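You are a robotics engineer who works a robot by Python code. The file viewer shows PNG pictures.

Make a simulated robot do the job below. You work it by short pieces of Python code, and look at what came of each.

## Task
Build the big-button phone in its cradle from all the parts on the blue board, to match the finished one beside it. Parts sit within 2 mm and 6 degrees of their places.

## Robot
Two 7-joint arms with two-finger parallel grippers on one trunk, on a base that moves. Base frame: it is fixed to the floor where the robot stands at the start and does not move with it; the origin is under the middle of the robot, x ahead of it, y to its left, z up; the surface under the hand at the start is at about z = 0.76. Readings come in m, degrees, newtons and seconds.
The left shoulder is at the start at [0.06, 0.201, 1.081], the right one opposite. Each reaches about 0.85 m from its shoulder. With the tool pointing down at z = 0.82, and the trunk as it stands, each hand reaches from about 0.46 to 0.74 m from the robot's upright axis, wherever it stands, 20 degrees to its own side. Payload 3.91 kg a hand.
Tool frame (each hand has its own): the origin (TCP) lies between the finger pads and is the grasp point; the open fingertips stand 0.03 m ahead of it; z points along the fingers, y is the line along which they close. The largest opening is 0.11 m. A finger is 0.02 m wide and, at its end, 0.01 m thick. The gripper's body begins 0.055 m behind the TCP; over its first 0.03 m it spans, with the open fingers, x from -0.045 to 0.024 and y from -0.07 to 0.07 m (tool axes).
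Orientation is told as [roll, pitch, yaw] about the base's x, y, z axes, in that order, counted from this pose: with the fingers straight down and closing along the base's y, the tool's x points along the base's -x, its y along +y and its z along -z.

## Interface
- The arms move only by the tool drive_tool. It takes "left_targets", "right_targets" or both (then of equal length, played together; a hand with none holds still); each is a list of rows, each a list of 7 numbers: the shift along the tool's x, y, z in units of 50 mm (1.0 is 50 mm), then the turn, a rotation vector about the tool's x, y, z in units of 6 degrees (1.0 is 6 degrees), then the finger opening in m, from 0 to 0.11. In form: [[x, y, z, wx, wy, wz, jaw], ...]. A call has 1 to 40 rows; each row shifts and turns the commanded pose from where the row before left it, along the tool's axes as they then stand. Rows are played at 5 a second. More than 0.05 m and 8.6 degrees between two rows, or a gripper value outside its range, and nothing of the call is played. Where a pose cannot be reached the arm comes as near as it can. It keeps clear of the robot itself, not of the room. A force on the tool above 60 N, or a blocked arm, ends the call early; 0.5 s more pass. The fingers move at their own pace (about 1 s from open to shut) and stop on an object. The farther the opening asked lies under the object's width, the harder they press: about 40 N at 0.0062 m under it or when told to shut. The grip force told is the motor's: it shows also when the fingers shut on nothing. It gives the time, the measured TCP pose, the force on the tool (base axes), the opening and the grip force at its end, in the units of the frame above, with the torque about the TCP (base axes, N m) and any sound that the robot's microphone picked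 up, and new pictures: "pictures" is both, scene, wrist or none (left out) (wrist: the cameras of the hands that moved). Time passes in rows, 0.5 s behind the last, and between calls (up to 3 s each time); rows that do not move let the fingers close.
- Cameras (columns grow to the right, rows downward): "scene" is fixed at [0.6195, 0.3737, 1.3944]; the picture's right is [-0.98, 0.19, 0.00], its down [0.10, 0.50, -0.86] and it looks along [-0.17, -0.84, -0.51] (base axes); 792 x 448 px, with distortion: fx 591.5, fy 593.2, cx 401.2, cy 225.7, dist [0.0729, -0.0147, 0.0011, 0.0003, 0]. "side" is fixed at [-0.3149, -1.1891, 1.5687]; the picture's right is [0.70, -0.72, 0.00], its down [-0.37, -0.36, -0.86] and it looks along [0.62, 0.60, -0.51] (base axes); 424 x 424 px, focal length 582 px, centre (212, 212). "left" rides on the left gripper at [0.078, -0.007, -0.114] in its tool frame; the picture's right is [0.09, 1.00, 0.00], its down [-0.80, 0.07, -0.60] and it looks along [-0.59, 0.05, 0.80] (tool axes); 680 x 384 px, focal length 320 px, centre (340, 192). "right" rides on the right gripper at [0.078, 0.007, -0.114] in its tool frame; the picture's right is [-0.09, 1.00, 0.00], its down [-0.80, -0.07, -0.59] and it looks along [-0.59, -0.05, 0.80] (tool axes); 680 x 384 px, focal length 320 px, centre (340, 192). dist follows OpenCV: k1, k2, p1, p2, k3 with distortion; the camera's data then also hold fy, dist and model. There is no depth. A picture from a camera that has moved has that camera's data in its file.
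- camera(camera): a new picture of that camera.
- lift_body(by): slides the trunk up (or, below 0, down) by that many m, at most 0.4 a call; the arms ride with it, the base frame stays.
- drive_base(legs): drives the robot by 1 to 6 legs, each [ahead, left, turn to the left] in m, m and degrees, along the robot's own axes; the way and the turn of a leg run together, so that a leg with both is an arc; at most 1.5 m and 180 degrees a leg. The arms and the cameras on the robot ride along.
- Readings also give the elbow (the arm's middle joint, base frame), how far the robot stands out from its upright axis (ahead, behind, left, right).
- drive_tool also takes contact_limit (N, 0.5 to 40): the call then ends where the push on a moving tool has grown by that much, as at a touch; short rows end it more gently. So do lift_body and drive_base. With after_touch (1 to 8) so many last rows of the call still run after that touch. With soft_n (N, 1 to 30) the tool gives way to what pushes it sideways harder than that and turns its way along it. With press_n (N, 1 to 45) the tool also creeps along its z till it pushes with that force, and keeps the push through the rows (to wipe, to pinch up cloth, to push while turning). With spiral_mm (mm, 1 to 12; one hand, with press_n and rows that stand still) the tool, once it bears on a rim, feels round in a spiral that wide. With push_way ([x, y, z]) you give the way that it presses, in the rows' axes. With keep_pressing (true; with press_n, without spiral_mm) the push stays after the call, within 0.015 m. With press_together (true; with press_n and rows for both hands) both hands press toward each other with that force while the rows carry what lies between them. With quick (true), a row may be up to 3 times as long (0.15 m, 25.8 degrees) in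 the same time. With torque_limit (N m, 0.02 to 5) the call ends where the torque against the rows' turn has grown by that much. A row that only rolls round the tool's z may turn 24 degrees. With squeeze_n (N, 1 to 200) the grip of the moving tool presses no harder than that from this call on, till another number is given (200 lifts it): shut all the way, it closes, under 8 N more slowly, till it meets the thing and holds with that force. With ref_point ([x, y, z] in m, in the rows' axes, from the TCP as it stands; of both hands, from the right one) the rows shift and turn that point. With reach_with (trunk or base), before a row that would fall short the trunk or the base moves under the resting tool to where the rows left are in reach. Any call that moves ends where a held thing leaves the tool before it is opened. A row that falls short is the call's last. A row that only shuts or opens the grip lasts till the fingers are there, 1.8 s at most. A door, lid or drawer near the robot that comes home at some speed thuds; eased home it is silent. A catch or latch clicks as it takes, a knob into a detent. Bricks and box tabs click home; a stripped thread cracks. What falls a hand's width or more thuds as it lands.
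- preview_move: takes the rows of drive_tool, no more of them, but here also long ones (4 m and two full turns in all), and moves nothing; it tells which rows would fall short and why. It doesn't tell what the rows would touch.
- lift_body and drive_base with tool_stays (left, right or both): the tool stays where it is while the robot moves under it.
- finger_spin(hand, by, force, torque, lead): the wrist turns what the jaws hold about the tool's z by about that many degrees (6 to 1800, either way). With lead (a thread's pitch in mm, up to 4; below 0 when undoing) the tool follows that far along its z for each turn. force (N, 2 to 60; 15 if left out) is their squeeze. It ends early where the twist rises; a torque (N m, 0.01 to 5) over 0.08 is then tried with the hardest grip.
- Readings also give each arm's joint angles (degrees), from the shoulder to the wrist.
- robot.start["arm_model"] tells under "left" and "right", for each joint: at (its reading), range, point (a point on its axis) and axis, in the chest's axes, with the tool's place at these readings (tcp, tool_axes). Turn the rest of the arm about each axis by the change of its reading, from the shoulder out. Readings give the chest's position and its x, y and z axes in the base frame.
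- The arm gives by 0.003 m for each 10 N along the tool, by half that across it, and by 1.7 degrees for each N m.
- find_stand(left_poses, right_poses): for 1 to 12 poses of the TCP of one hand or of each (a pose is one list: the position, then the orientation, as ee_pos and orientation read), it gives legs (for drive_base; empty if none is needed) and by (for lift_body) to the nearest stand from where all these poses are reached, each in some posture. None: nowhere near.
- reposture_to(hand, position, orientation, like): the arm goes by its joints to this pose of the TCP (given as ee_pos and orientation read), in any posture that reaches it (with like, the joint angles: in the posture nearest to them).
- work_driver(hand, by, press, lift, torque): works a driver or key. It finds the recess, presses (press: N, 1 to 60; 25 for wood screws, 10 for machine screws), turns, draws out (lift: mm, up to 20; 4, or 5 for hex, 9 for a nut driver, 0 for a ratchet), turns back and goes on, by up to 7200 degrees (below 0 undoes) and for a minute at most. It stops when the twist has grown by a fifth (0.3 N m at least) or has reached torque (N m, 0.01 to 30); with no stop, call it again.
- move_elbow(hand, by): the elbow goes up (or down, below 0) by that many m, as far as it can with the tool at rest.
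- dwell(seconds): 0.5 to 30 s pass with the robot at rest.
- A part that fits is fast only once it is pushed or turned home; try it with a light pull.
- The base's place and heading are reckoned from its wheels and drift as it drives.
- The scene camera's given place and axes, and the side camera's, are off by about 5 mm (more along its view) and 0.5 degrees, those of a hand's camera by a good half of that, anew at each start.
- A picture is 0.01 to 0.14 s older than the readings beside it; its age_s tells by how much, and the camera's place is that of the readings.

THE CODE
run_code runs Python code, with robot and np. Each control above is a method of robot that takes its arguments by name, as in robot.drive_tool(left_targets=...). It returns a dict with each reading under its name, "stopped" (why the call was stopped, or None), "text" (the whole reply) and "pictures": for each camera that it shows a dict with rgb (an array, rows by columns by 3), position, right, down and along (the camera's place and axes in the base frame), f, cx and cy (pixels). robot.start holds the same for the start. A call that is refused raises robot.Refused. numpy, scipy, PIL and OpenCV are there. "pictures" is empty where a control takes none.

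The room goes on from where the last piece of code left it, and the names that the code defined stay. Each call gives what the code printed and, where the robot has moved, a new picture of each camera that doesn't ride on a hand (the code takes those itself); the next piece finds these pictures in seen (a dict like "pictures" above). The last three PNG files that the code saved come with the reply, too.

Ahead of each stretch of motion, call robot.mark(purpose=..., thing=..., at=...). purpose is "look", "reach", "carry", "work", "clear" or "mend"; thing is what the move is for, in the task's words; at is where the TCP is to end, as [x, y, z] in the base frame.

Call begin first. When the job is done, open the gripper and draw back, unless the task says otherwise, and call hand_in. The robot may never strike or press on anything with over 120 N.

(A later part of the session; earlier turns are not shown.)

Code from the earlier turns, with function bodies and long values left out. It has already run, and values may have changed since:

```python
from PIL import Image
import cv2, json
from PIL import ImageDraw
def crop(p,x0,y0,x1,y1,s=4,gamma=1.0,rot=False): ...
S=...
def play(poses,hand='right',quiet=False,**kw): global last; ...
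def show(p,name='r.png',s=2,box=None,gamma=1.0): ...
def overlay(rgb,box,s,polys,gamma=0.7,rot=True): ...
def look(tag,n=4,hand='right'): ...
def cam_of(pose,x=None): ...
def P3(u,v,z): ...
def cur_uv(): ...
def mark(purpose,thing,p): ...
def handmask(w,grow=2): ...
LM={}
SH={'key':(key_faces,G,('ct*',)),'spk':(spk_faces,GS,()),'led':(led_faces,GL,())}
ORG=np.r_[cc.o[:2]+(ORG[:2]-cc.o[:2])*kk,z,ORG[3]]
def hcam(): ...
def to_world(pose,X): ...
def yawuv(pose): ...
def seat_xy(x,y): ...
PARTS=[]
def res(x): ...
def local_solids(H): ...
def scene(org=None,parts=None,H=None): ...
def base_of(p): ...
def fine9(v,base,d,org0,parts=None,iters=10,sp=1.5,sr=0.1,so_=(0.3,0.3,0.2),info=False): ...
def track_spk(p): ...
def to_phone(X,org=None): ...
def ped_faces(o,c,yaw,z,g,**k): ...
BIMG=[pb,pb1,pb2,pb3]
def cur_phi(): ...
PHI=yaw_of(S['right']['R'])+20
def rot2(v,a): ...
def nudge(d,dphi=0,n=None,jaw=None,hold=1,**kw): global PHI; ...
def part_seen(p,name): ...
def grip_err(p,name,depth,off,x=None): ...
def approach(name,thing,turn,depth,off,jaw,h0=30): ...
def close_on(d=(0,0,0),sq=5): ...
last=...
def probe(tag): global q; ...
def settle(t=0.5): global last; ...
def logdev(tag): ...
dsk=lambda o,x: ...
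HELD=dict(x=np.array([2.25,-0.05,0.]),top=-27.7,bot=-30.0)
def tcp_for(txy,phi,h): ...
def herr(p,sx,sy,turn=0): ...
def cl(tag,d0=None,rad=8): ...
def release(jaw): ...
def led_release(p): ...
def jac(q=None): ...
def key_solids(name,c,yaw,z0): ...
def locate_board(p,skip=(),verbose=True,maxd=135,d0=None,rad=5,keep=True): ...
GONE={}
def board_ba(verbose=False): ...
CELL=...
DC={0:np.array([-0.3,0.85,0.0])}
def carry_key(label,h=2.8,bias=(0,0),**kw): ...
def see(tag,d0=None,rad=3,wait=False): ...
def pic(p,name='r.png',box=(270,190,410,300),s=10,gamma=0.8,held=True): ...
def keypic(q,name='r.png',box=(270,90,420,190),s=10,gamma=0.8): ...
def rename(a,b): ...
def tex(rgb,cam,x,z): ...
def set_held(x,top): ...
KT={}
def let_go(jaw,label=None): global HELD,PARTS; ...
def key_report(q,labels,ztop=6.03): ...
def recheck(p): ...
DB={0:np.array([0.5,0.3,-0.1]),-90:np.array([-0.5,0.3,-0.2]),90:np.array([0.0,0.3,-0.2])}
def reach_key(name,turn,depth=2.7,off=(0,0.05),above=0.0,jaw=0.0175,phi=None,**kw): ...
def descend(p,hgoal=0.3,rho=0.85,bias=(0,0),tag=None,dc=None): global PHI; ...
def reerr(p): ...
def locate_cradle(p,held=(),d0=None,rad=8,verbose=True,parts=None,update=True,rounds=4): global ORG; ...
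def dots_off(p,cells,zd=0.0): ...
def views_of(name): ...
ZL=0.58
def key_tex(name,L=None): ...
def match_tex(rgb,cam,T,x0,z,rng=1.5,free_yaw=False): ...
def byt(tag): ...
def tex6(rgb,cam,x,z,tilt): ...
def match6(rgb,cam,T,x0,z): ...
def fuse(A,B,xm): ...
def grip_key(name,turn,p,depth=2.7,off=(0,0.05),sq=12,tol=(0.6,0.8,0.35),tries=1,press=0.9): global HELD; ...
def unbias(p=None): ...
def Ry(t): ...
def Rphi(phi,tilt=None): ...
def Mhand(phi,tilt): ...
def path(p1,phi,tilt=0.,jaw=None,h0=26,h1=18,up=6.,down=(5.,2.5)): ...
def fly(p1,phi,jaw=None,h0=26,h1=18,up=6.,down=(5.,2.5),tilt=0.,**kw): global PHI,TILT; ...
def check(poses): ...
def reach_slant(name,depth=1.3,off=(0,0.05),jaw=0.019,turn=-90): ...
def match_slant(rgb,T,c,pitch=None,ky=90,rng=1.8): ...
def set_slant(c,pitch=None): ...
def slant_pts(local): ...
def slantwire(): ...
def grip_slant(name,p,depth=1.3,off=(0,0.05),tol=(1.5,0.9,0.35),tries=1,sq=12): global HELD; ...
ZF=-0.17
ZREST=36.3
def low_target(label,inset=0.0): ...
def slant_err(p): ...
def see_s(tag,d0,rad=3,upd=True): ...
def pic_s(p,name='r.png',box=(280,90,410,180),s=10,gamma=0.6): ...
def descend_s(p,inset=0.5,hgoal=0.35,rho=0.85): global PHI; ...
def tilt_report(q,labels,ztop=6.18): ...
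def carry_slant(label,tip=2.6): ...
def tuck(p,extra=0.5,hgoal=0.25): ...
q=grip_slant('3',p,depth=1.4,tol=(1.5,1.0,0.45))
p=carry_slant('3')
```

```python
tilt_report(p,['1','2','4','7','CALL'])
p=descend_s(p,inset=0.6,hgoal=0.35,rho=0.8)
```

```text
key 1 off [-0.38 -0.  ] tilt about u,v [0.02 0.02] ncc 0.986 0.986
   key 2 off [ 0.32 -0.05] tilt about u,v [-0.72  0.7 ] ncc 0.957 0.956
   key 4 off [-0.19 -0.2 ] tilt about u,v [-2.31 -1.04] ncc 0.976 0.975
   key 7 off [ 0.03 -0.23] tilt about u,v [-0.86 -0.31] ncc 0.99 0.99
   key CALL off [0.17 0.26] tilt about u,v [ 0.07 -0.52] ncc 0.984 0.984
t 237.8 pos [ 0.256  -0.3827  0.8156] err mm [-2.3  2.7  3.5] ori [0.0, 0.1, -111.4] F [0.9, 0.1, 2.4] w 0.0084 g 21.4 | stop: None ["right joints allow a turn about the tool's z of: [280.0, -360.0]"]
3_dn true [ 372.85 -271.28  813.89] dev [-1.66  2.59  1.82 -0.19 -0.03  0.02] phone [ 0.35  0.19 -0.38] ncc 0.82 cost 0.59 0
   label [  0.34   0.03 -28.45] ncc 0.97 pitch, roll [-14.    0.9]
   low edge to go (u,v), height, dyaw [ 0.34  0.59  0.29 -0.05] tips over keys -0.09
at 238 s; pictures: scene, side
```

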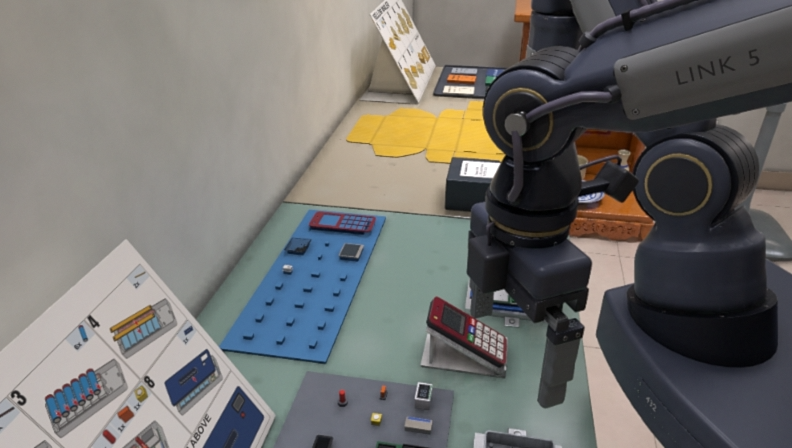

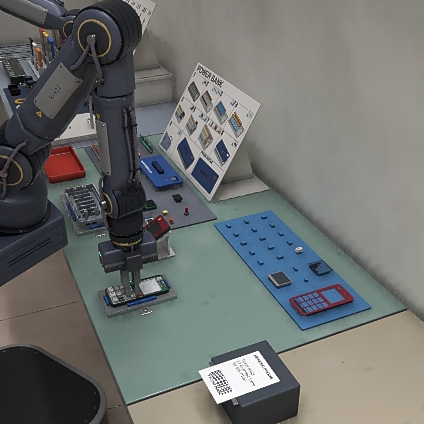

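```python
def tuck(p,extra=0.5,hgoal=0.3):
    e=p['err']; c=cur_uv(); s=S['right']; fz=last['right_contact_force'][2]; eh=rot2(e[:2],-PHI)
    dz=0.28*fz if fz>1.3 else min(0,max(hgoal-e[2],0.1-p['tip']))
    a=rot2((0.3*eh[0] if dz>0 else 0,eh[1]*0.8),PHI); b=rot2((eh[0]-extra,eh[1]*0.8),PHI)
    play([(P3(*x),s['R'],s['jaw']) for x in [c+np.r_[a,dz],c+np.r_[b,dz]]])
    return see_s(HELD['label']+'_dn2',p['d'])
p=tuck(p)
```

```text
t 238.2 pos [ 0.2585 -0.3823  0.8171] err mm [-0.4  2.2  4.4] ori [0.0, 0.1, -111.4] F [-0.3, -0.4, 0.7] w 0.0084 g 21.6 | stop: None ["right joints allow a turn about the tool's z of: [280.0, -360.0]"]
3_dn2 true [ 372.97 -270.61  815.19] dev [-1.84  2.16  2.45 -0.25 -0.06  0.01] phone [ 0.3   0.19 -0.39] ncc 0.80 cost 0.57 1
   label [  0.34   0.03 -28.45] ncc 0.97 pitch, roll [-14.    0.7]
   low edge to go (u,v), height, dyaw [ 0.17 -0.11  1.59 -0.04] tips over keys 1.21
at 238 s; pictures: scene, side
```

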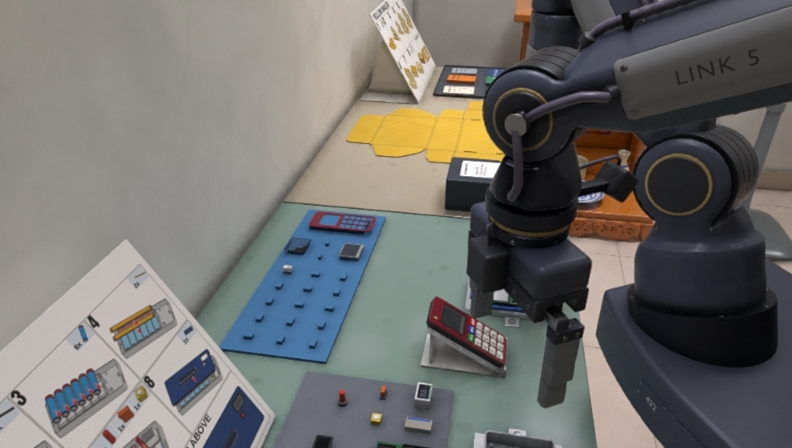

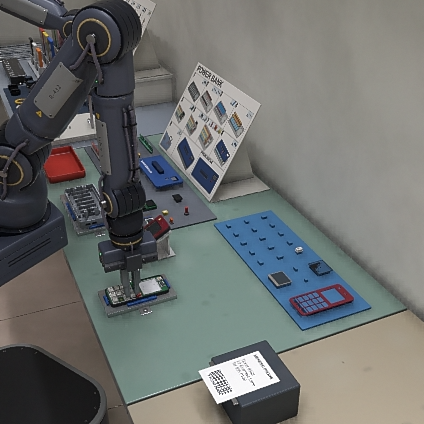

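```python
r=nudge((0.12,-0.22,-1.15),n=2,hold=0)
p=see_s('3_dn3',p['d'])
```

```text
t 238.7 pos [ 0.2586 -0.3826  0.8146] err mm [-0.3  2.2  3. ] ori [-0.1, 0.1, -111.4] F [-1.2, -0.4, 1.3] w 0.0084 g 22.0 | stop: None ["right joints allow a turn about the tool's z of: [280.0, -360.0]"]
3_dn3 true [ 373.41 -270.84  813.79] dev [-1.52  2.16  2.19 -0.18  0.02 -0.05] phone [ 0.33  0.18 -0.39] ncc 0.80 cost 0.57 0
   label [  0.34   0.03 -28.45] ncc 0.97 pitch, roll [-14.3   0.9]
   low edge to go (u,v), height, dyaw [-0.2   0.13  0.18 -0.03] tips over keys -0.20
at 239 s; pictures: scene, side
```

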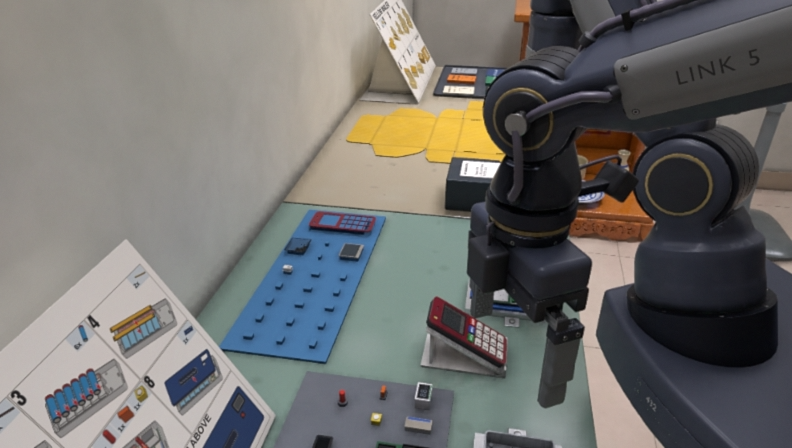

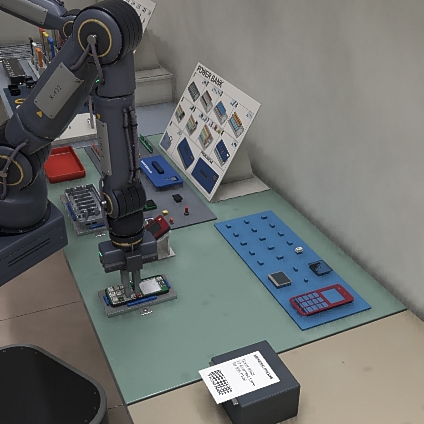

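```python
ims=[crop(byt(t),325,108,358,160,s=14,gamma=0.6,rot=True) for t in ('3_held','3_up','3_pre','3_dn3')]
W=Image.new('RGB',(sum(i.width for i in ims),ims[0].height)); x=0
for i in ims: W.paste(i,(x,0)); x+=i.width
d=ImageDraw.Draw(W)
for y in range(0,W.height,28):
    for xx in range(0,W.width,154): d.line([(xx,y),(xx+10,y)],fill=(255,0,0))
W.save('r.png')
def prof(im):
    xs=np.arange(-12,10,0.1); ys=np.arange(-3,3.1,0.5); X,Y=np.meshgrid(xs,ys,indexing='ij')
    uv=hcam().proj(slant_pts(np.c_[X.ravel(),Y.ravel(),np.full(X.size,ZL)])).reshape(*X.shape,2).astype(np.float32)
    return xs,cv2.remap(im['rgb'].astype(np.float32).mean(-1),uv[...,0]-0.5,uv[...,1]-0.5,cv2.INTER_CUBIC).mean(1)
P=Image.new('RGB',(1400,520),'white'); d=ImageDraw.Draw(P)
for t,col in (('3_held','red'),('3_up','green'),('3_pre','blue'),('3_dn3','black')):
    xs,g=prof(byt(t)); d.line([((a+12)*62,510-2*b) for a,b in zip(xs,g)],fill=col,width=2)
for a in range(-12,10): d.line([((a+12)*62,500),((a+12)*62,520)],fill='gray'); d.text(((a+12)*62+2,505),str(a),fill='black')
P.save('r2.png')
```

```text
at 239 s; pictures: r.png, r2.png
```

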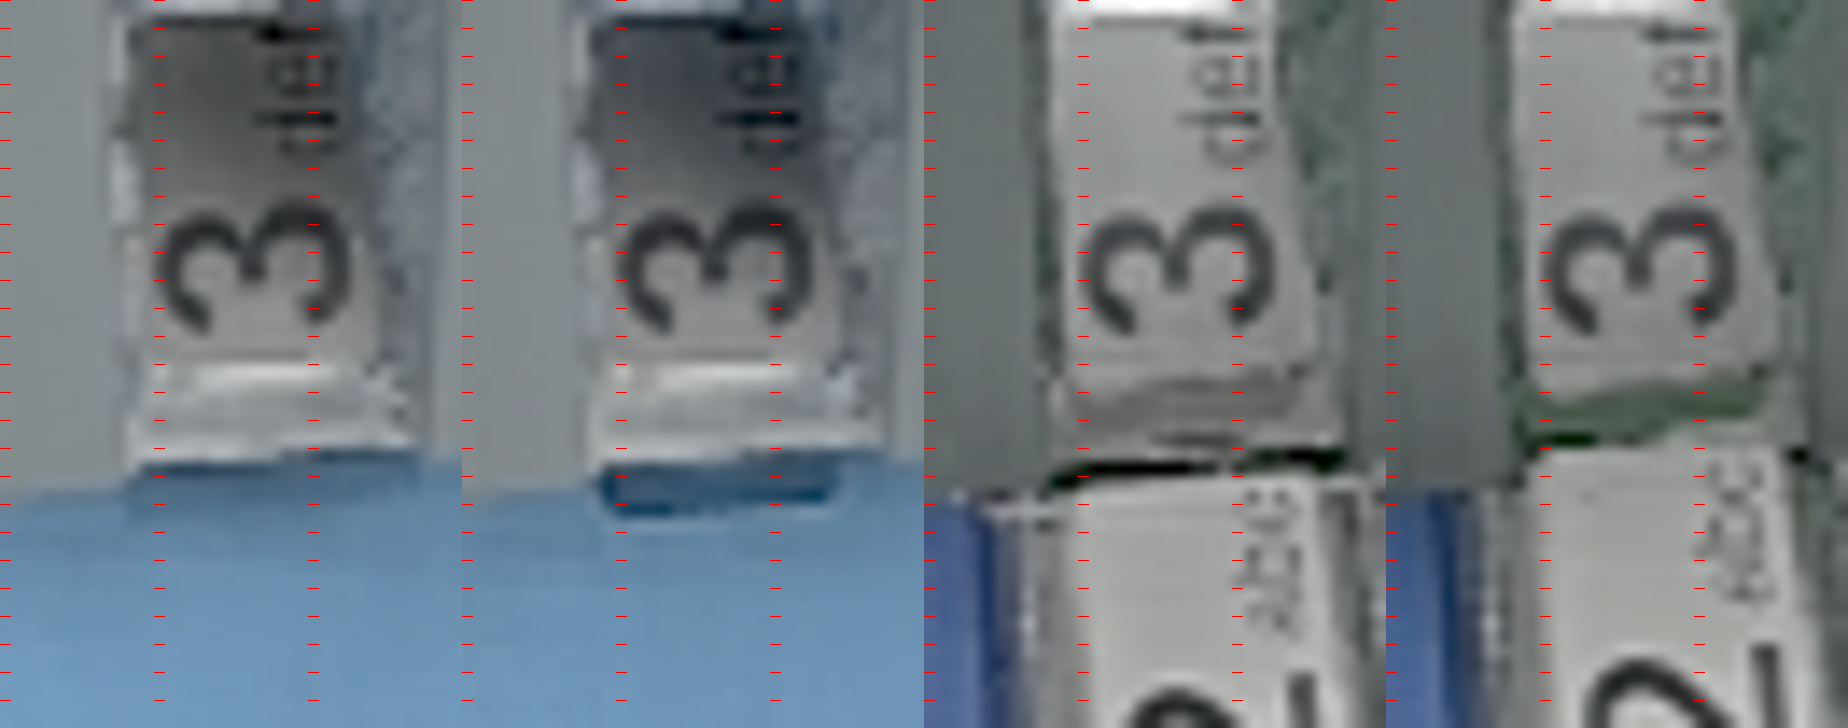

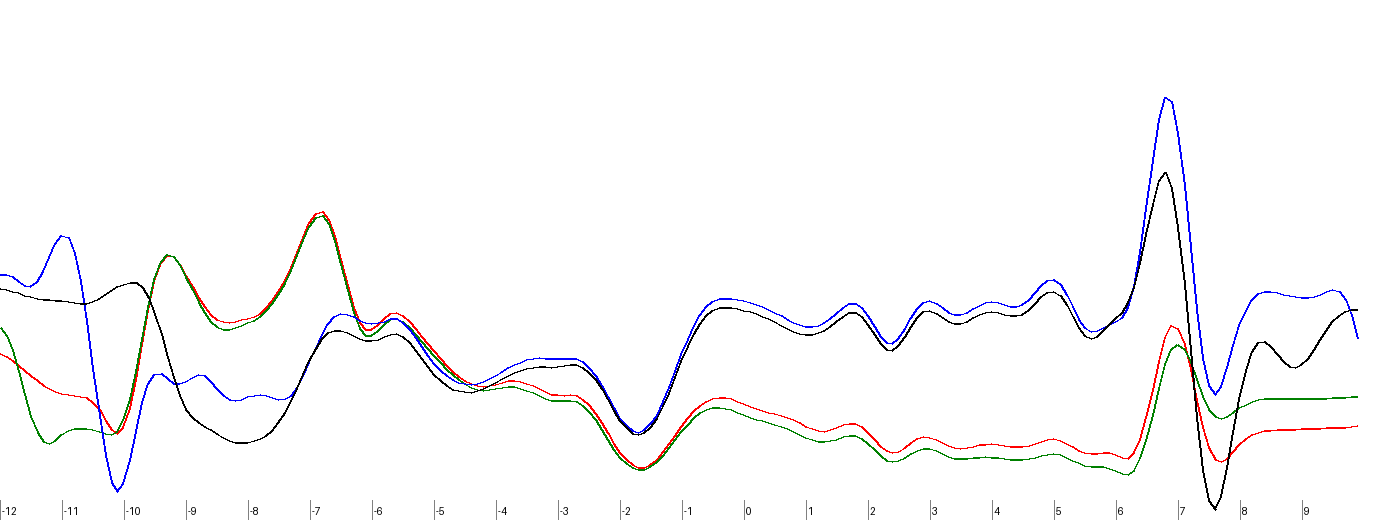

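```python
def let_go_s(jaw,lean=(0,0,0)):
    global PARTS,HELD
    label=HELD['label']; KT[label]=HELD.get('T'); s=S['right']; c=P3(*(cur_uv()+lean))
    mark('clear','key %s in the phone'%label,c+[0,0,0.006])
    play(([(c,s['R'],s['jaw'])] if np.abs(lean).max()>0 else [])+[(c,s['R'],jaw)])
    PARTS=PARTS+key_solids(label,CELL[label],0,0.4); HELD=dict(solids=[],label=None,x=np.zeros(3),bot=-30,turn=-90)
    q=see(label+'_rel',p['d']); tilt_report(q,[label]); return q
q=let_go_s(0.0165,(-0.1,0.45,0)); tilt_report(q,['2','1'])
keypic(q,'r.png',box=(280,70,410,170),s=10)
```

```text
t 239.4 pos [ 0.2589 -0.381   0.8156] err mm [-0.1  3.3  4. ] ori [-0.1, 0.1, -111.4] F [-1.9, -0.2, 4.3] w 0.0165 g 0.1 | stop: None ["right joints allow a turn about the tool's z of: [280.0, -360.0]"]
3_rel true [ 373.26 -270.22  813.74] dev [-1.57  2.33  2.14 -0.23  0.05  0.08] phone [ 0.39  0.16 -0.36] ncc 0.79 cost 0.56 1
   key 3 off [-0.11  0.18] tilt about u,v [-1.71 -0.24] ncc 0.98 0.979
   key 2 off [ 0.33 -0.04] tilt about u,v [-0.56 -0.21] ncc 0.965 0.965
   key 1 off [-0.36 -0.03] tilt about u,v [-2.36 -2.27] ncc 0.99 0.989
at 240 s; pictures: scene, side, r.png
```

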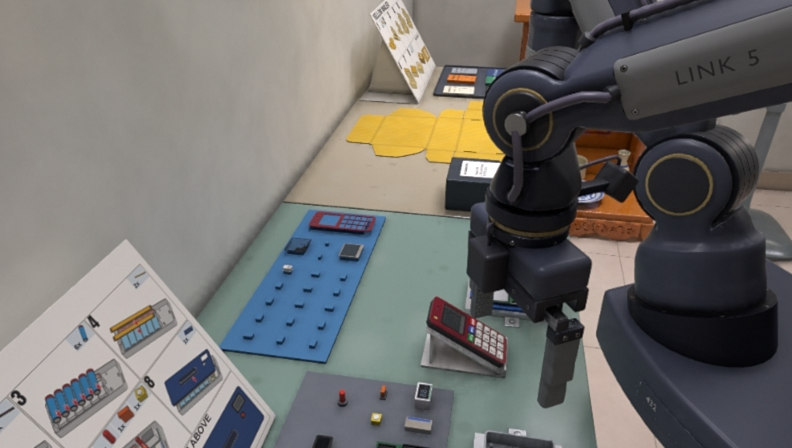

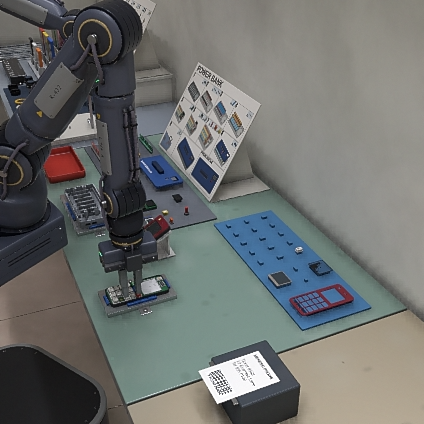

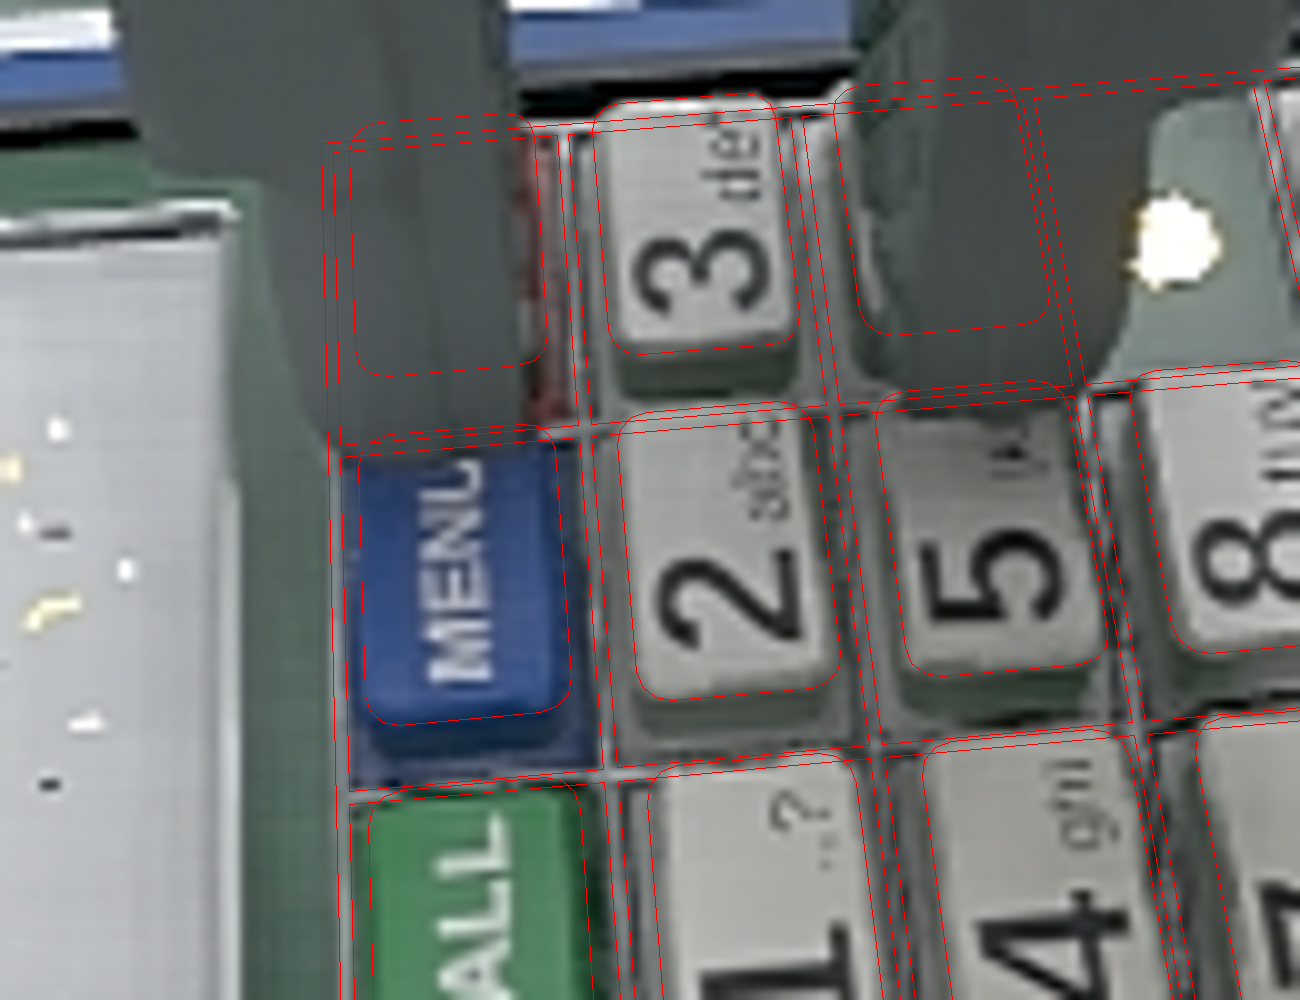

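```python
L=LM['9']; phi=L['x'][2]-90; tgt=np.r_[L['x'][:2],L['z']]-Mhand(phi,10)@[0,0,-30+1.4]; print(phi,tgt)
check(path(tgt-DB[0],phi,10.,0.019)); check(path(tgt+[4,0,0],phi,10.,0.019))
```

```text
-1.3726886379613177 [ 795.88308506 -273.58077988  806.42599446]
18 rows, max step 36.4 mm 8.02 deg
every row is in reach
18 rows, max step 36.7 mm 8.02 deg
every row is in reach
at 240 s; pictures: scene, side
```

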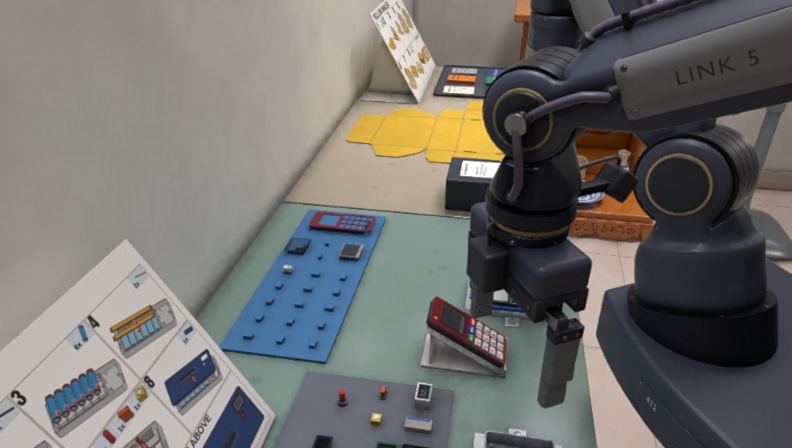

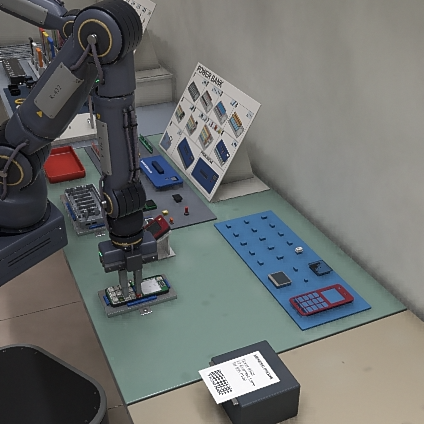

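```python
TH=-10.0; SG=-1
def low_target(label,inset=0.0): sx,sy=CELL[label]; return seat_xy(sx,sy+SG*(7.9-inset))
def lowpt(): return slant_pts([-7.9*SG,0,-6.35])
def slant_err(p):
    P=to_world(p['pose'],lowpt()); t=low_target(HELD['label'])
    p['err']=np.r_[t-P[:2],P[2]-ORG[2]-ZF,(ORG[3]-(yawuv(p['pose'])+90)+180)%360-180]; p['tip']=p['pose'][0][2]-ORG[2]-ZREST
    print('   low edge to go (u,v), height, dyaw',p['err'].round(2),'tips over keys %.2f'%p['tip'])
def carry_slant(label,tip=2.6):
    HELD['label']=label; phi=ORG[3]-90; dc=DC[-90]
    set_slant(HELD['c']-[-0.2,0,0.35]); lp=lowpt(); t=np.r_[low_target(label,0.6)-rot2(lp[:2],phi),ORG[2]+ZREST]
    mark('carry','key %s to its cell in the phone'%label,P3(*t)); a0=match_slant(HELD['img']['rgb'],HELD['T'],HELD['c'],rng=0.9)[2]
    s=S['right']; play([(s['p']+[0,0,0.005],s['R'],s['jaw'])],quiet=True)
    q=look(label+'_up'); c,cc,ang=match_slant(q['rgb'],HELD['T'],HELD['c'],rng=0.9); print('lifted: label',c.round(2),'ncc %.2f'%cc,np.round(ang,1),last['right_width'])
    if cc<0.85 or abs(ang[0]-a0[0])>4 or abs(c[0]-HELD['c'][0])>0.6: show(q,'r.png',s=10,box=(300,100,390,175)); raise RuntimeError('key moved')
    fly(t+[0,0,tip]-dc,phi,up=0,h0=30)
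    return see_s(label+'_pre',dc,rad=6)
ZREST=36.15; DB[0]=np.array([0.0,1.2,1.5])
p,e=reach_slant('9',depth=1.35)
q=grip_slant('9',p,depth=1.35,tol=(1.5,1.0,0.45))
if HELD.get('name')=='9': overlay(q['rgb'],(300,100,390,165),10,slantwire(),0.7).save('r2.png')
show(p,'r.png',s=2,box=(0,0,680,300))
```

```text
t 243.9 pos [ 0.6448 -0.525   0.808 ] err mm [0.2 1.8 3. ] ori [-0.3, -9.9, -21.3] F [-0.4, -0.1, -0.4] w 0.0239 g 0.1 | stop: None ["right joints allow a turn about the tool's z of: [210.0, -180.0]"]
9_at true [ 785.99 -272.03  806.97] dev [ 0.05  2.56  1.99  0.13  0.02 -0.01] n 5 rms 0.16  
to go [ 0.05 -1.29 -0.47] ['pMENU', '9', 'p0', 'pEND', 'p7'] [0.06 0.01 0.17]
9_at2 true [ 786.11 -272.64  806.93] dev [0.11 2.97 2.32 0.11 0.02 0.01] n 5 rms 0.10  
   to go [-0.24 -0.71 -0.46]
t 246.6 pos [ 0.6441 -0.5259  0.8072] err mm [-0.2  1.9  2.6] ori [0.1, -9.8, -21.3] F [0.2, 0.2, -0.3] w 0.0087 g 24.6 | stop: None ["right joints allow a turn about the tool's z of: [210.0, -180.0]"]
9_held true [ 786.13 -272.62  806.68] dev [0.13 2.99 2.07 0.03 0.02 0.04] n 4 rms 0.15  
in hand: before [ -0.3   -0.66 -29.07] after [ -0.14  -0.71 -28.82] label [  0.83  -0.18 -28.82] ncc 0.97 pitch, roll [9.7 3.2] -> x 0.64 depth 1.52
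at 247 s; pictures: scene, side, r2.png, r.png
```

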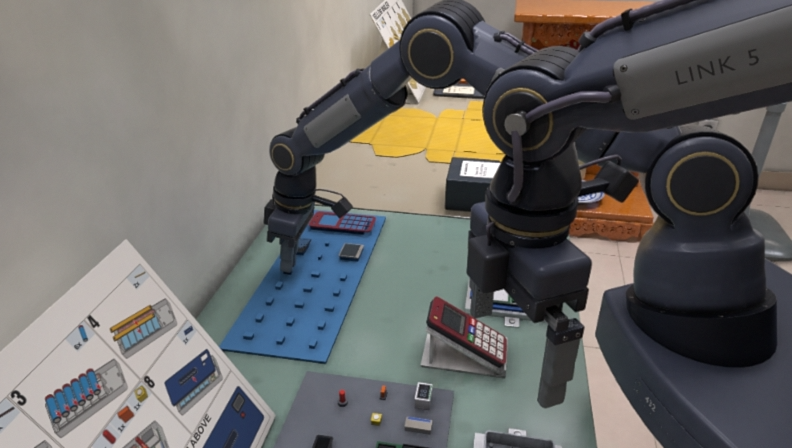

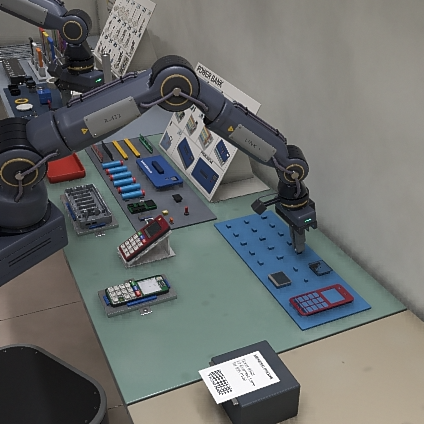

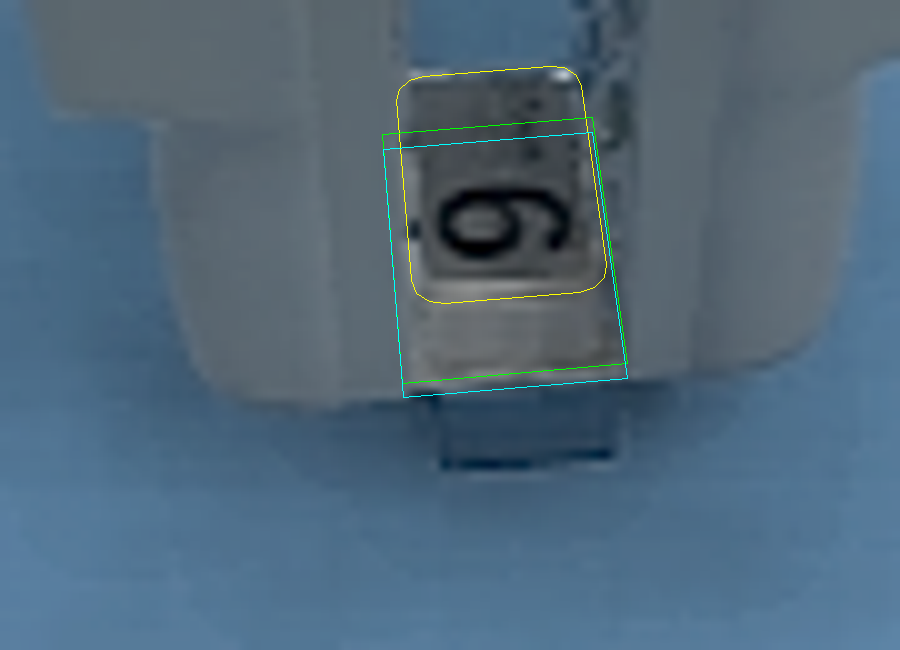

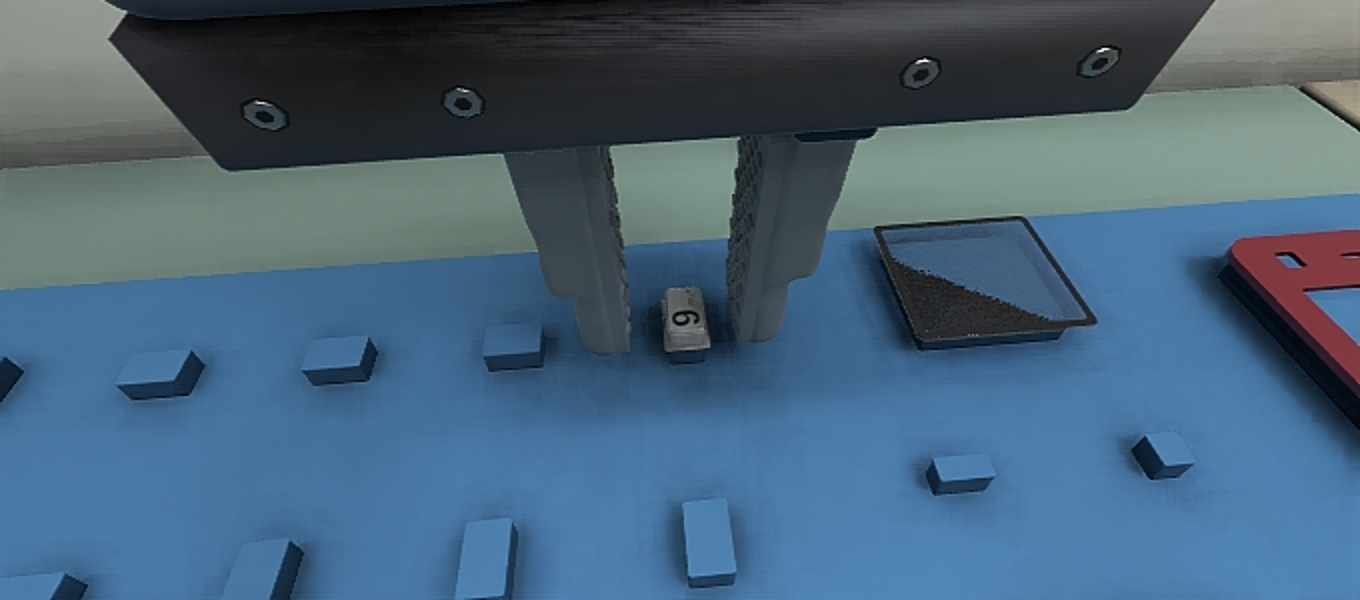

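```python
DC[-90]=np.array([-1.5,2.3,2.1])
p=carry_slant('9'); pic_s(p,box=(280,80,410,170))
```

```text
lifted: label [  0.84  -0.18 -28.83] ncc 0.96 [9.8 3.2] 0.0087
t 250.8 pos [ 0.2349 -0.3732  0.8174] err mm [-0.   3.6  3.1] ori [0.0, 0.2, -111.7] F [0.0, -0.2, -0.4] w 0.0087 g 24.4 | stop: None ["right joints allow a turn about the tool's z of: [210.0, -300.0]"]
9_pre true [ 348.84 -271.18  816.3 ] dev [-0.81  2.59  1.96 -0.12 -0.14 -0.01] phone [ 0.48  0.13 -0.35] ncc 0.80 cost 0.59 1
   label [  0.73  -0.16 -28.83] ncc 0.95 pitch, roll [9.6 3.1]
   low edge to go (u,v), height, dyaw [-0.6  -1.1   2.32  0.25] tips over keys 2.46
at 251 s; pictures: scene, side, r.png
```

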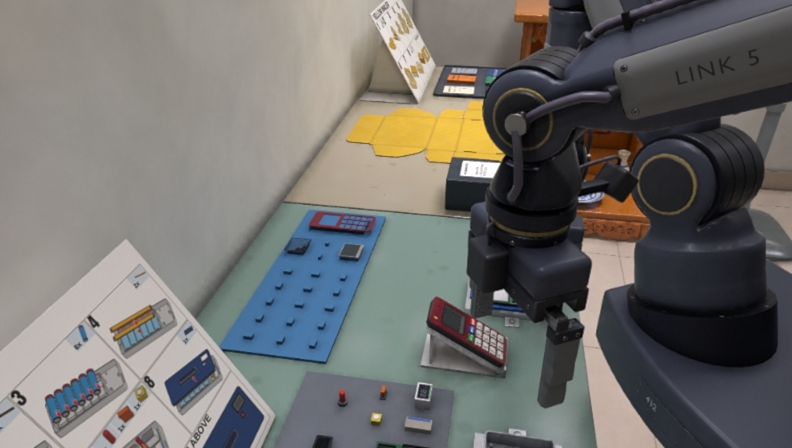

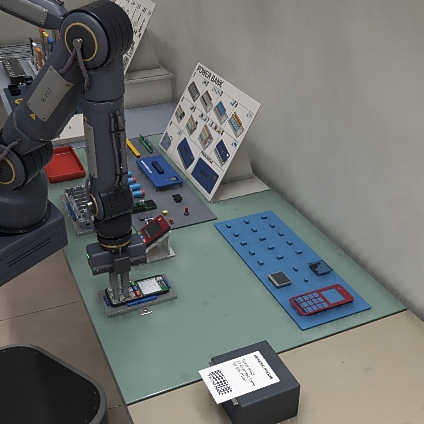

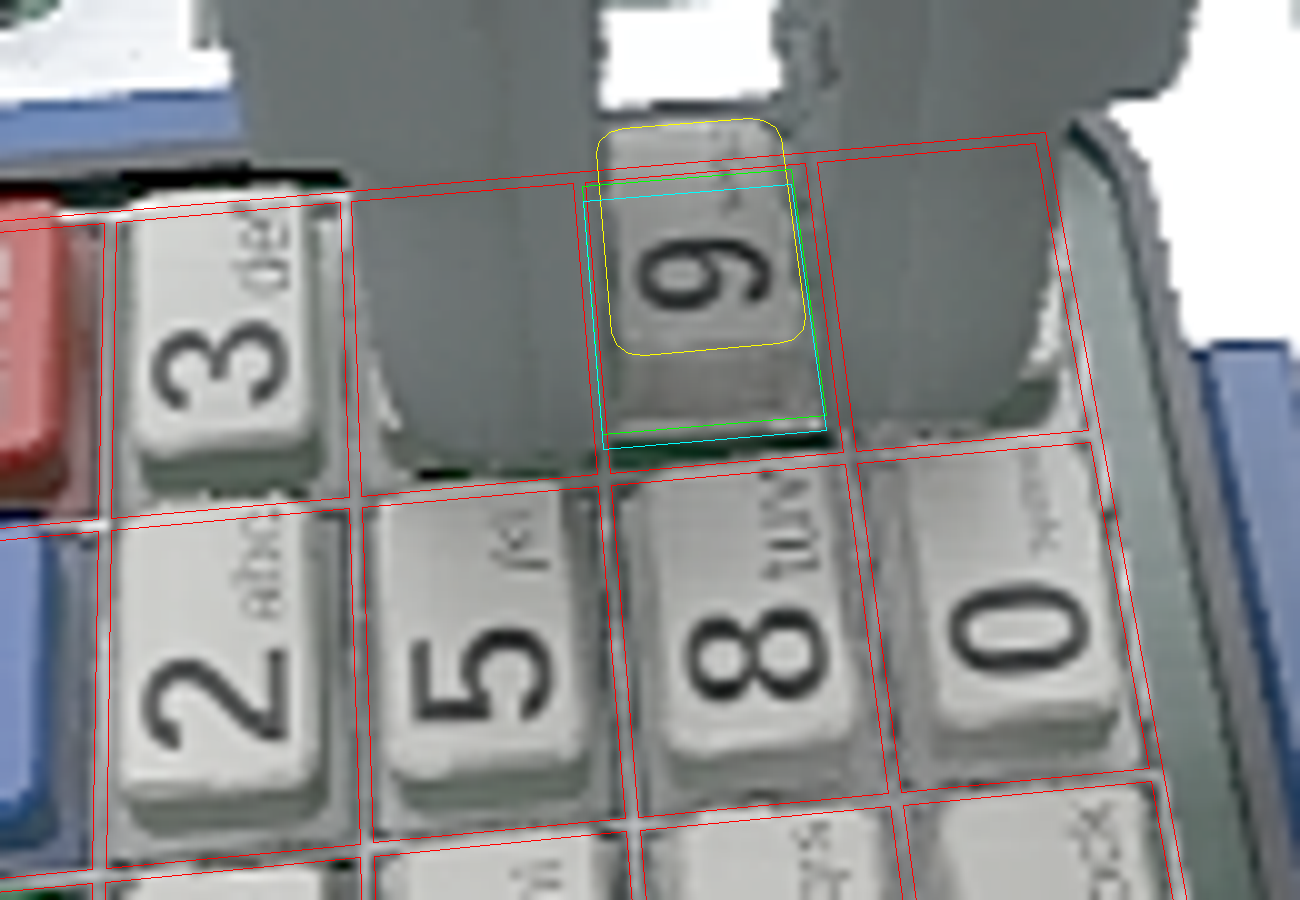

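```python
p['err'][0]+=0.06
p=descend_s(p,inset=-0.55,hgoal=0.3,rho=0.8)
```

```text
t 251.7 pos [ 0.2344 -0.3754  0.8155] err mm [-0.   1.8  3.2] ori [0.0, 0.2, -111.7] F [-0.1, 0.7, 0.7] w 0.0087 g 24.3 | stop: None ["right joints allow a turn about the tool's z of: [210.0, -300.0]"]
9_dn true [ 348.1  -272.32  814.63] dev [-1.17  1.94  2.34 -0.15 -0.17  0.08] phone [ 0.56  0.14 -0.34] ncc 0.76 cost 0.60 1
   label [  0.73  -0.17 -28.83] ncc 0.95 pitch, roll [9.8 3. ]
   low edge to go (u,v), height, dyaw [0.22 0.1  0.66 0.24] tips over keys 0.79
at 252 s; pictures: scene, side
```

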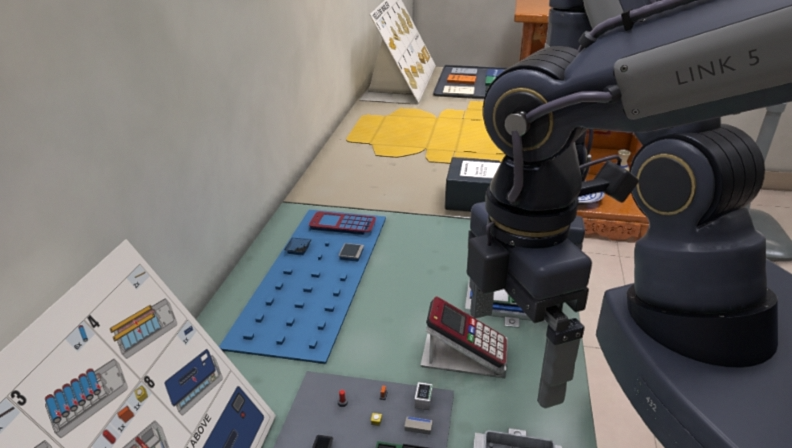

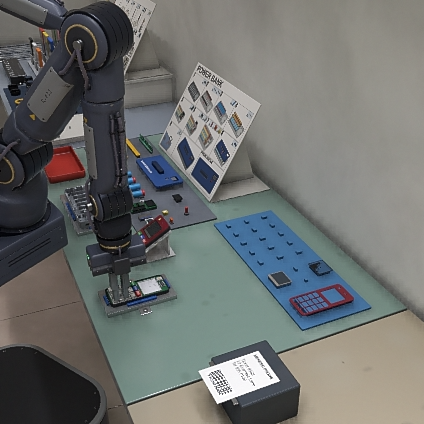

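```python
r=nudge((0.15,-0.15,-0.8),n=2,hold=0)
p=see_s('9_dn2',p['d'])
```

```text
t 252.6 pos [ 0.2343 -0.3753  0.8147] err mm [-0.2  2.1  3.2] ori [0.0, 0.2, -111.7] F [-0.5, -0.5, 1.4] w 0.0087 g 24.4 | stop: None ["right joints allow a turn about the tool's z of: [210.0, -300.0]"]
9_dn2 true [ 348.14 -272.18  813.65] dev [-1.27  2.23  2.16 -0.12 -0.12 -0.08] phone [ 0.53 -0.04 -0.2 ] ncc 0.77 cost 0.58 1
   label [  0.73  -0.16 -28.83] ncc 0.95 pitch, roll [9.7 3.2]
   low edge to go (u,v), height, dyaw [ 0.19 -0.23 -0.31  0.38] tips over keys -0.18
at 253 s; pictures: scene, side
```

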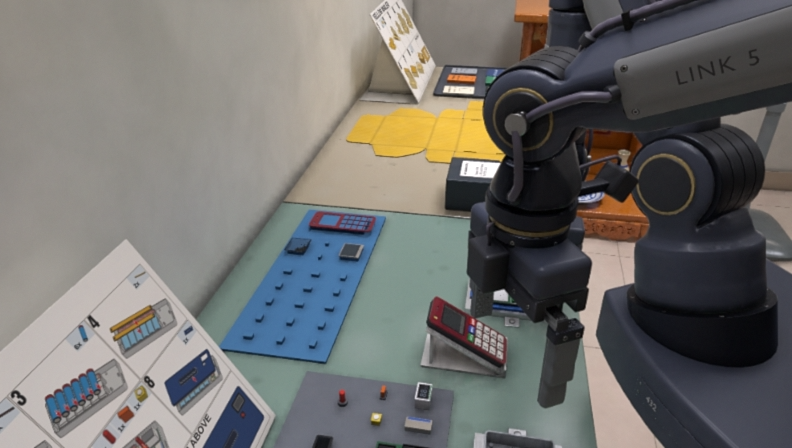

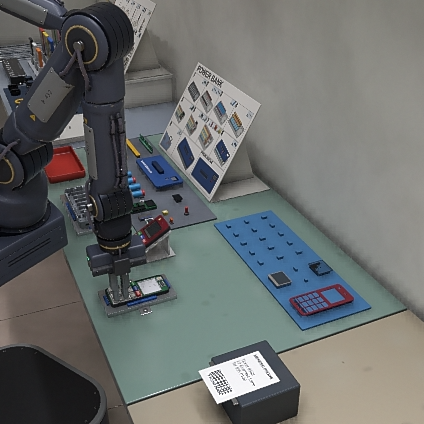

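```python
set_slant(HELD['c']+[-0.2,0,0.35])
r=nudge((0.15,-1.25,0.3),n=2,hold=0)
p=see_s('9_dn3',p['d'])
```

```text
t 253.1 pos [ 0.2342 -0.3755  0.815 ] err mm [-0.   3.1  3.2] ori [0.0, 0.2, -111.7] F [0.0, 0.6, -0.3] w 0.0087 g 24.5 | stop: None ["right joints allow a turn about the tool's z of: [210.0, -300.0]"]
9_dn3 true [ 348.13 -272.47  813.92] dev [-1.43  3.2   2.14 -0.1  -0.14 -0.08] phone [ 0.52 -0.06 -0.19] ncc 0.81 cost 0.59 0
   label [  0.54  -0.14 -28.48] ncc 0.95 pitch, roll [9.8 3.3]
   low edge to go (u,v), height, dyaw [ 0.18 -0.21  0.3   0.38] tips over keys 0.09
at 253 s; pictures: scene, side
```

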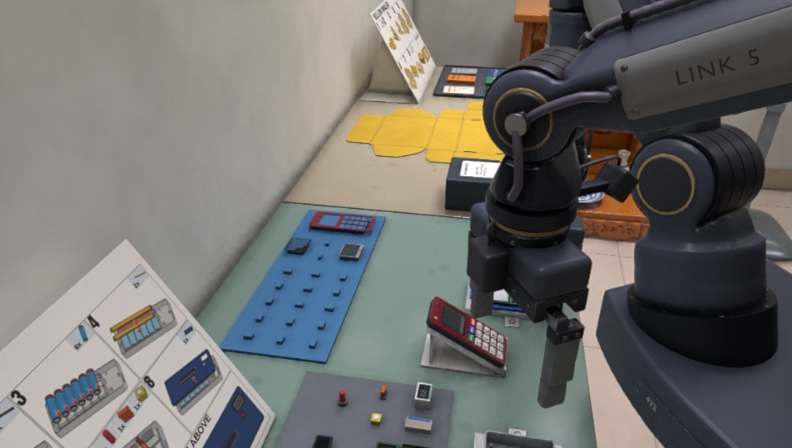

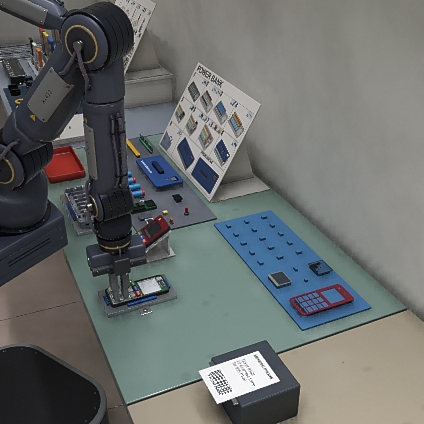

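```python
q=let_go_s(0.0165,(0.1,-0.5,-0.15)); tilt_report(q,['8','3','7'])
keypic(q,'r.png',box=(280,70,410,170),s=10)
```

```text
t 253.8 pos [ 0.2329 -0.3764  0.8146] err mm [-1.2  2.7  3. ] ori [0.0, 0.3, -111.7] F [-0.2, 0.8, 1.1] w 0.0164 g 0.1 | stop: None ["right joints allow a turn about the tool's z of: [220.0, -300.0]"]
9_rel true [ 348.6  -273.96  813.58] dev [-1.07  2.2   1.95 -0.16 -0.09 -0.05] phone [ 0.33 -0.61  0.55] ncc 0.69 cost 0.63 1
   key 9 off [-0.28 -0.11] tilt about u,v [-2.06  0.07] ncc 0.976 0.973
   key 8 off [-0.33 -0.02] tilt about u,v [-0.7  0.6] ncc 0.971 0.971
   key 3 off [-0.1  -0.04] tilt about u,v [-0.36 -0.28] ncc 0.921 0.921
   key 7 off [-0.04 -0.24] tilt about u,v [-0.75  0.76] ncc 0.992 0.991
at 254 s; pictures: scene, side, r.png
```

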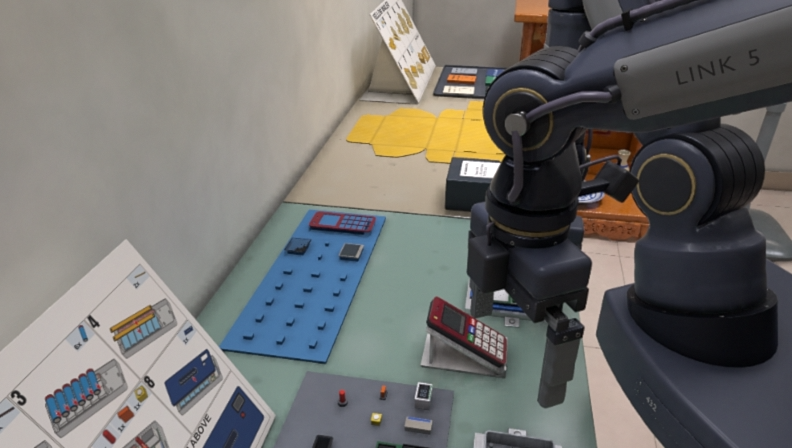

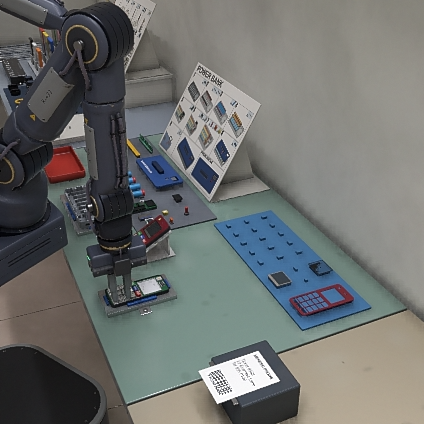

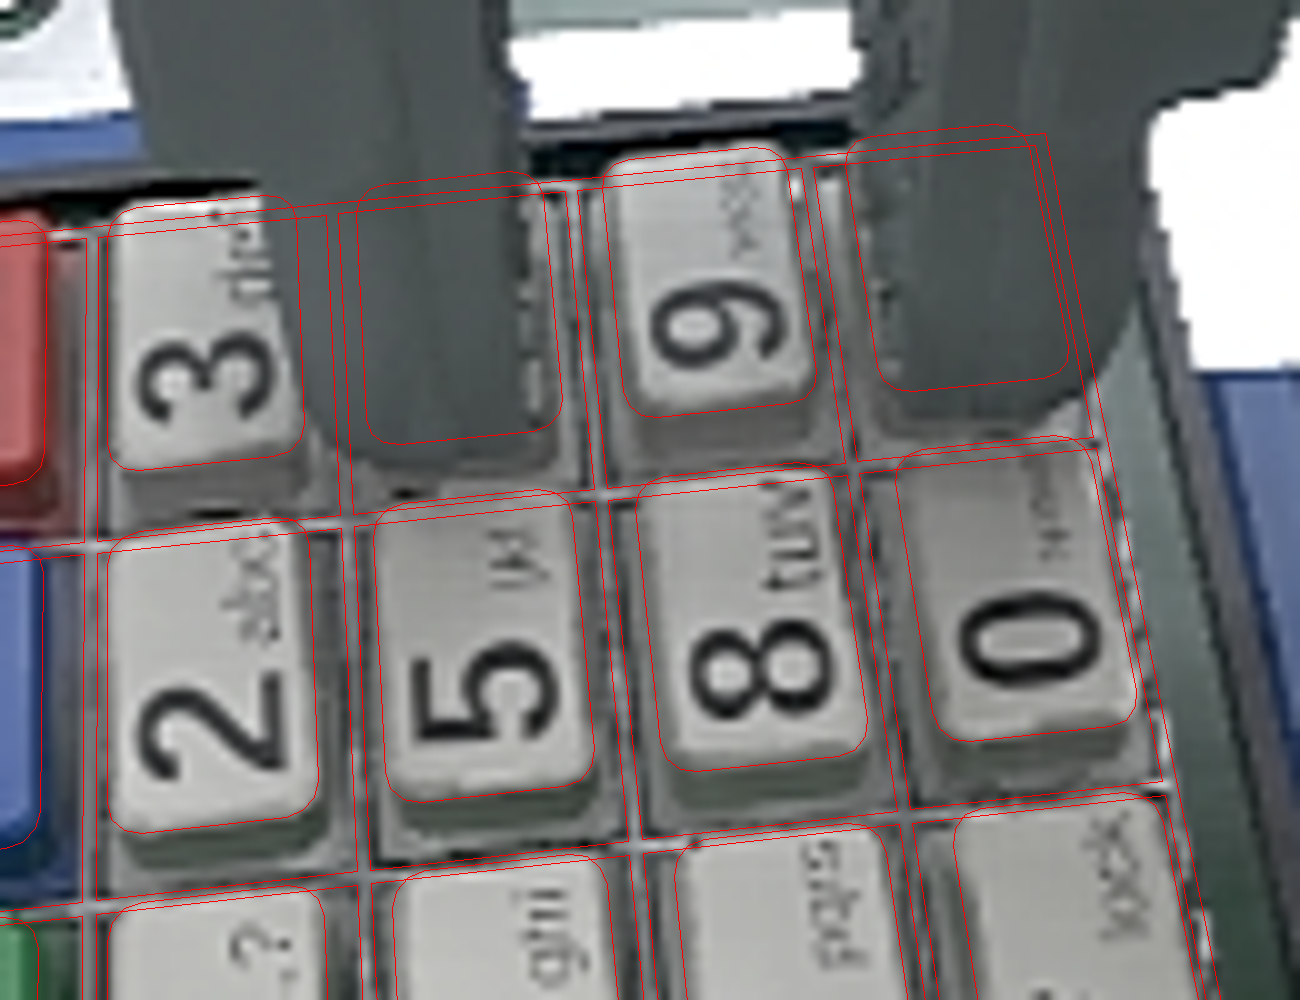

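```python
def ortho2(im,u0,u1,v0,v1,z,res=0.1,gamma=0.7):
    us=np.arange(u1,u0,-res)-res/2; vs=np.arange(v1,v0,-res)-res/2; A,B=np.meshgrid(us,vs,indexing='ij')
    uv=cam_of(im['pose']).proj(np.c_[A.ravel(),B.ravel(),np.full(A.size,z)]).reshape(*A.shape,2).astype(np.float32)
    a=cv2.remap(im['rgb'],uv[...,0]-0.5,uv[...,1]-0.5,cv2.INTER_CUBIC); I=Image.fromarray((255*(a/255.)**gamma).astype(np.uint8)); d=ImageDraw.Draw(I)
    for x in range(int(np.ceil(u0/10))*10,int(u1),10):
        d.text((2,(u1-x)/res-5),str(x),fill=(255,255,0))
        for y in range(int(np.ceil(v0/10))*10,int(v1),10):
            c,r_=(v1-y)/res,(u1-x)/res; d.line([(c-3,r_),(c+3,r_)],fill=(255,0,255)); d.line([(c,r_-3),(c,r_+3)],fill=(255,0,255))
    for y in range(int(np.ceil(v0/10))*10,int(v1),10): d.text(((v1-y)/res-10,2),str(y),fill=(255,255,0))
    d.text((30,16),im['tag'],fill=(255,255,255)); return I
def tile(ims,n,name):
    w,h=ims[0].size; W=Image.new('RGB',(w*n,h*int(np.ceil(len(ims)/n))))
    for i,a in enumerate(ims): W.paste(a,((i%n)*w,(i//n)*h))
    W.save(name)
def seen_in(X,margin=0):
    out=[]
    for im in BIMG:
        uv=cam_of(im['pose']).proj(np.array(X,float)); m=handmask(im['w']); ok=[(2<a<678 and 2<b<382 and m[int(b),int(a)]>0) for a,b in uv]
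        out.append((im,sum(ok)))
    return out
C=[[689+a,-352+b,775] for a in (-19,19) for b in (-22,22)]
vs=[im for im,n in seen_in(C) if n>=3]; print([im['tag'] for im in vs],[k for k in SH])
tile([ortho2(im,660,720,-385,-320,775.,0.125) for im in vs[:9]],3,'r.png')
```

```text
['*_at', '*_at2', '*_held', '3_at', '3_held'] ['key', 'spk', 'led', 'ped', 'hole']
at 254 s; pictures: r.png
```

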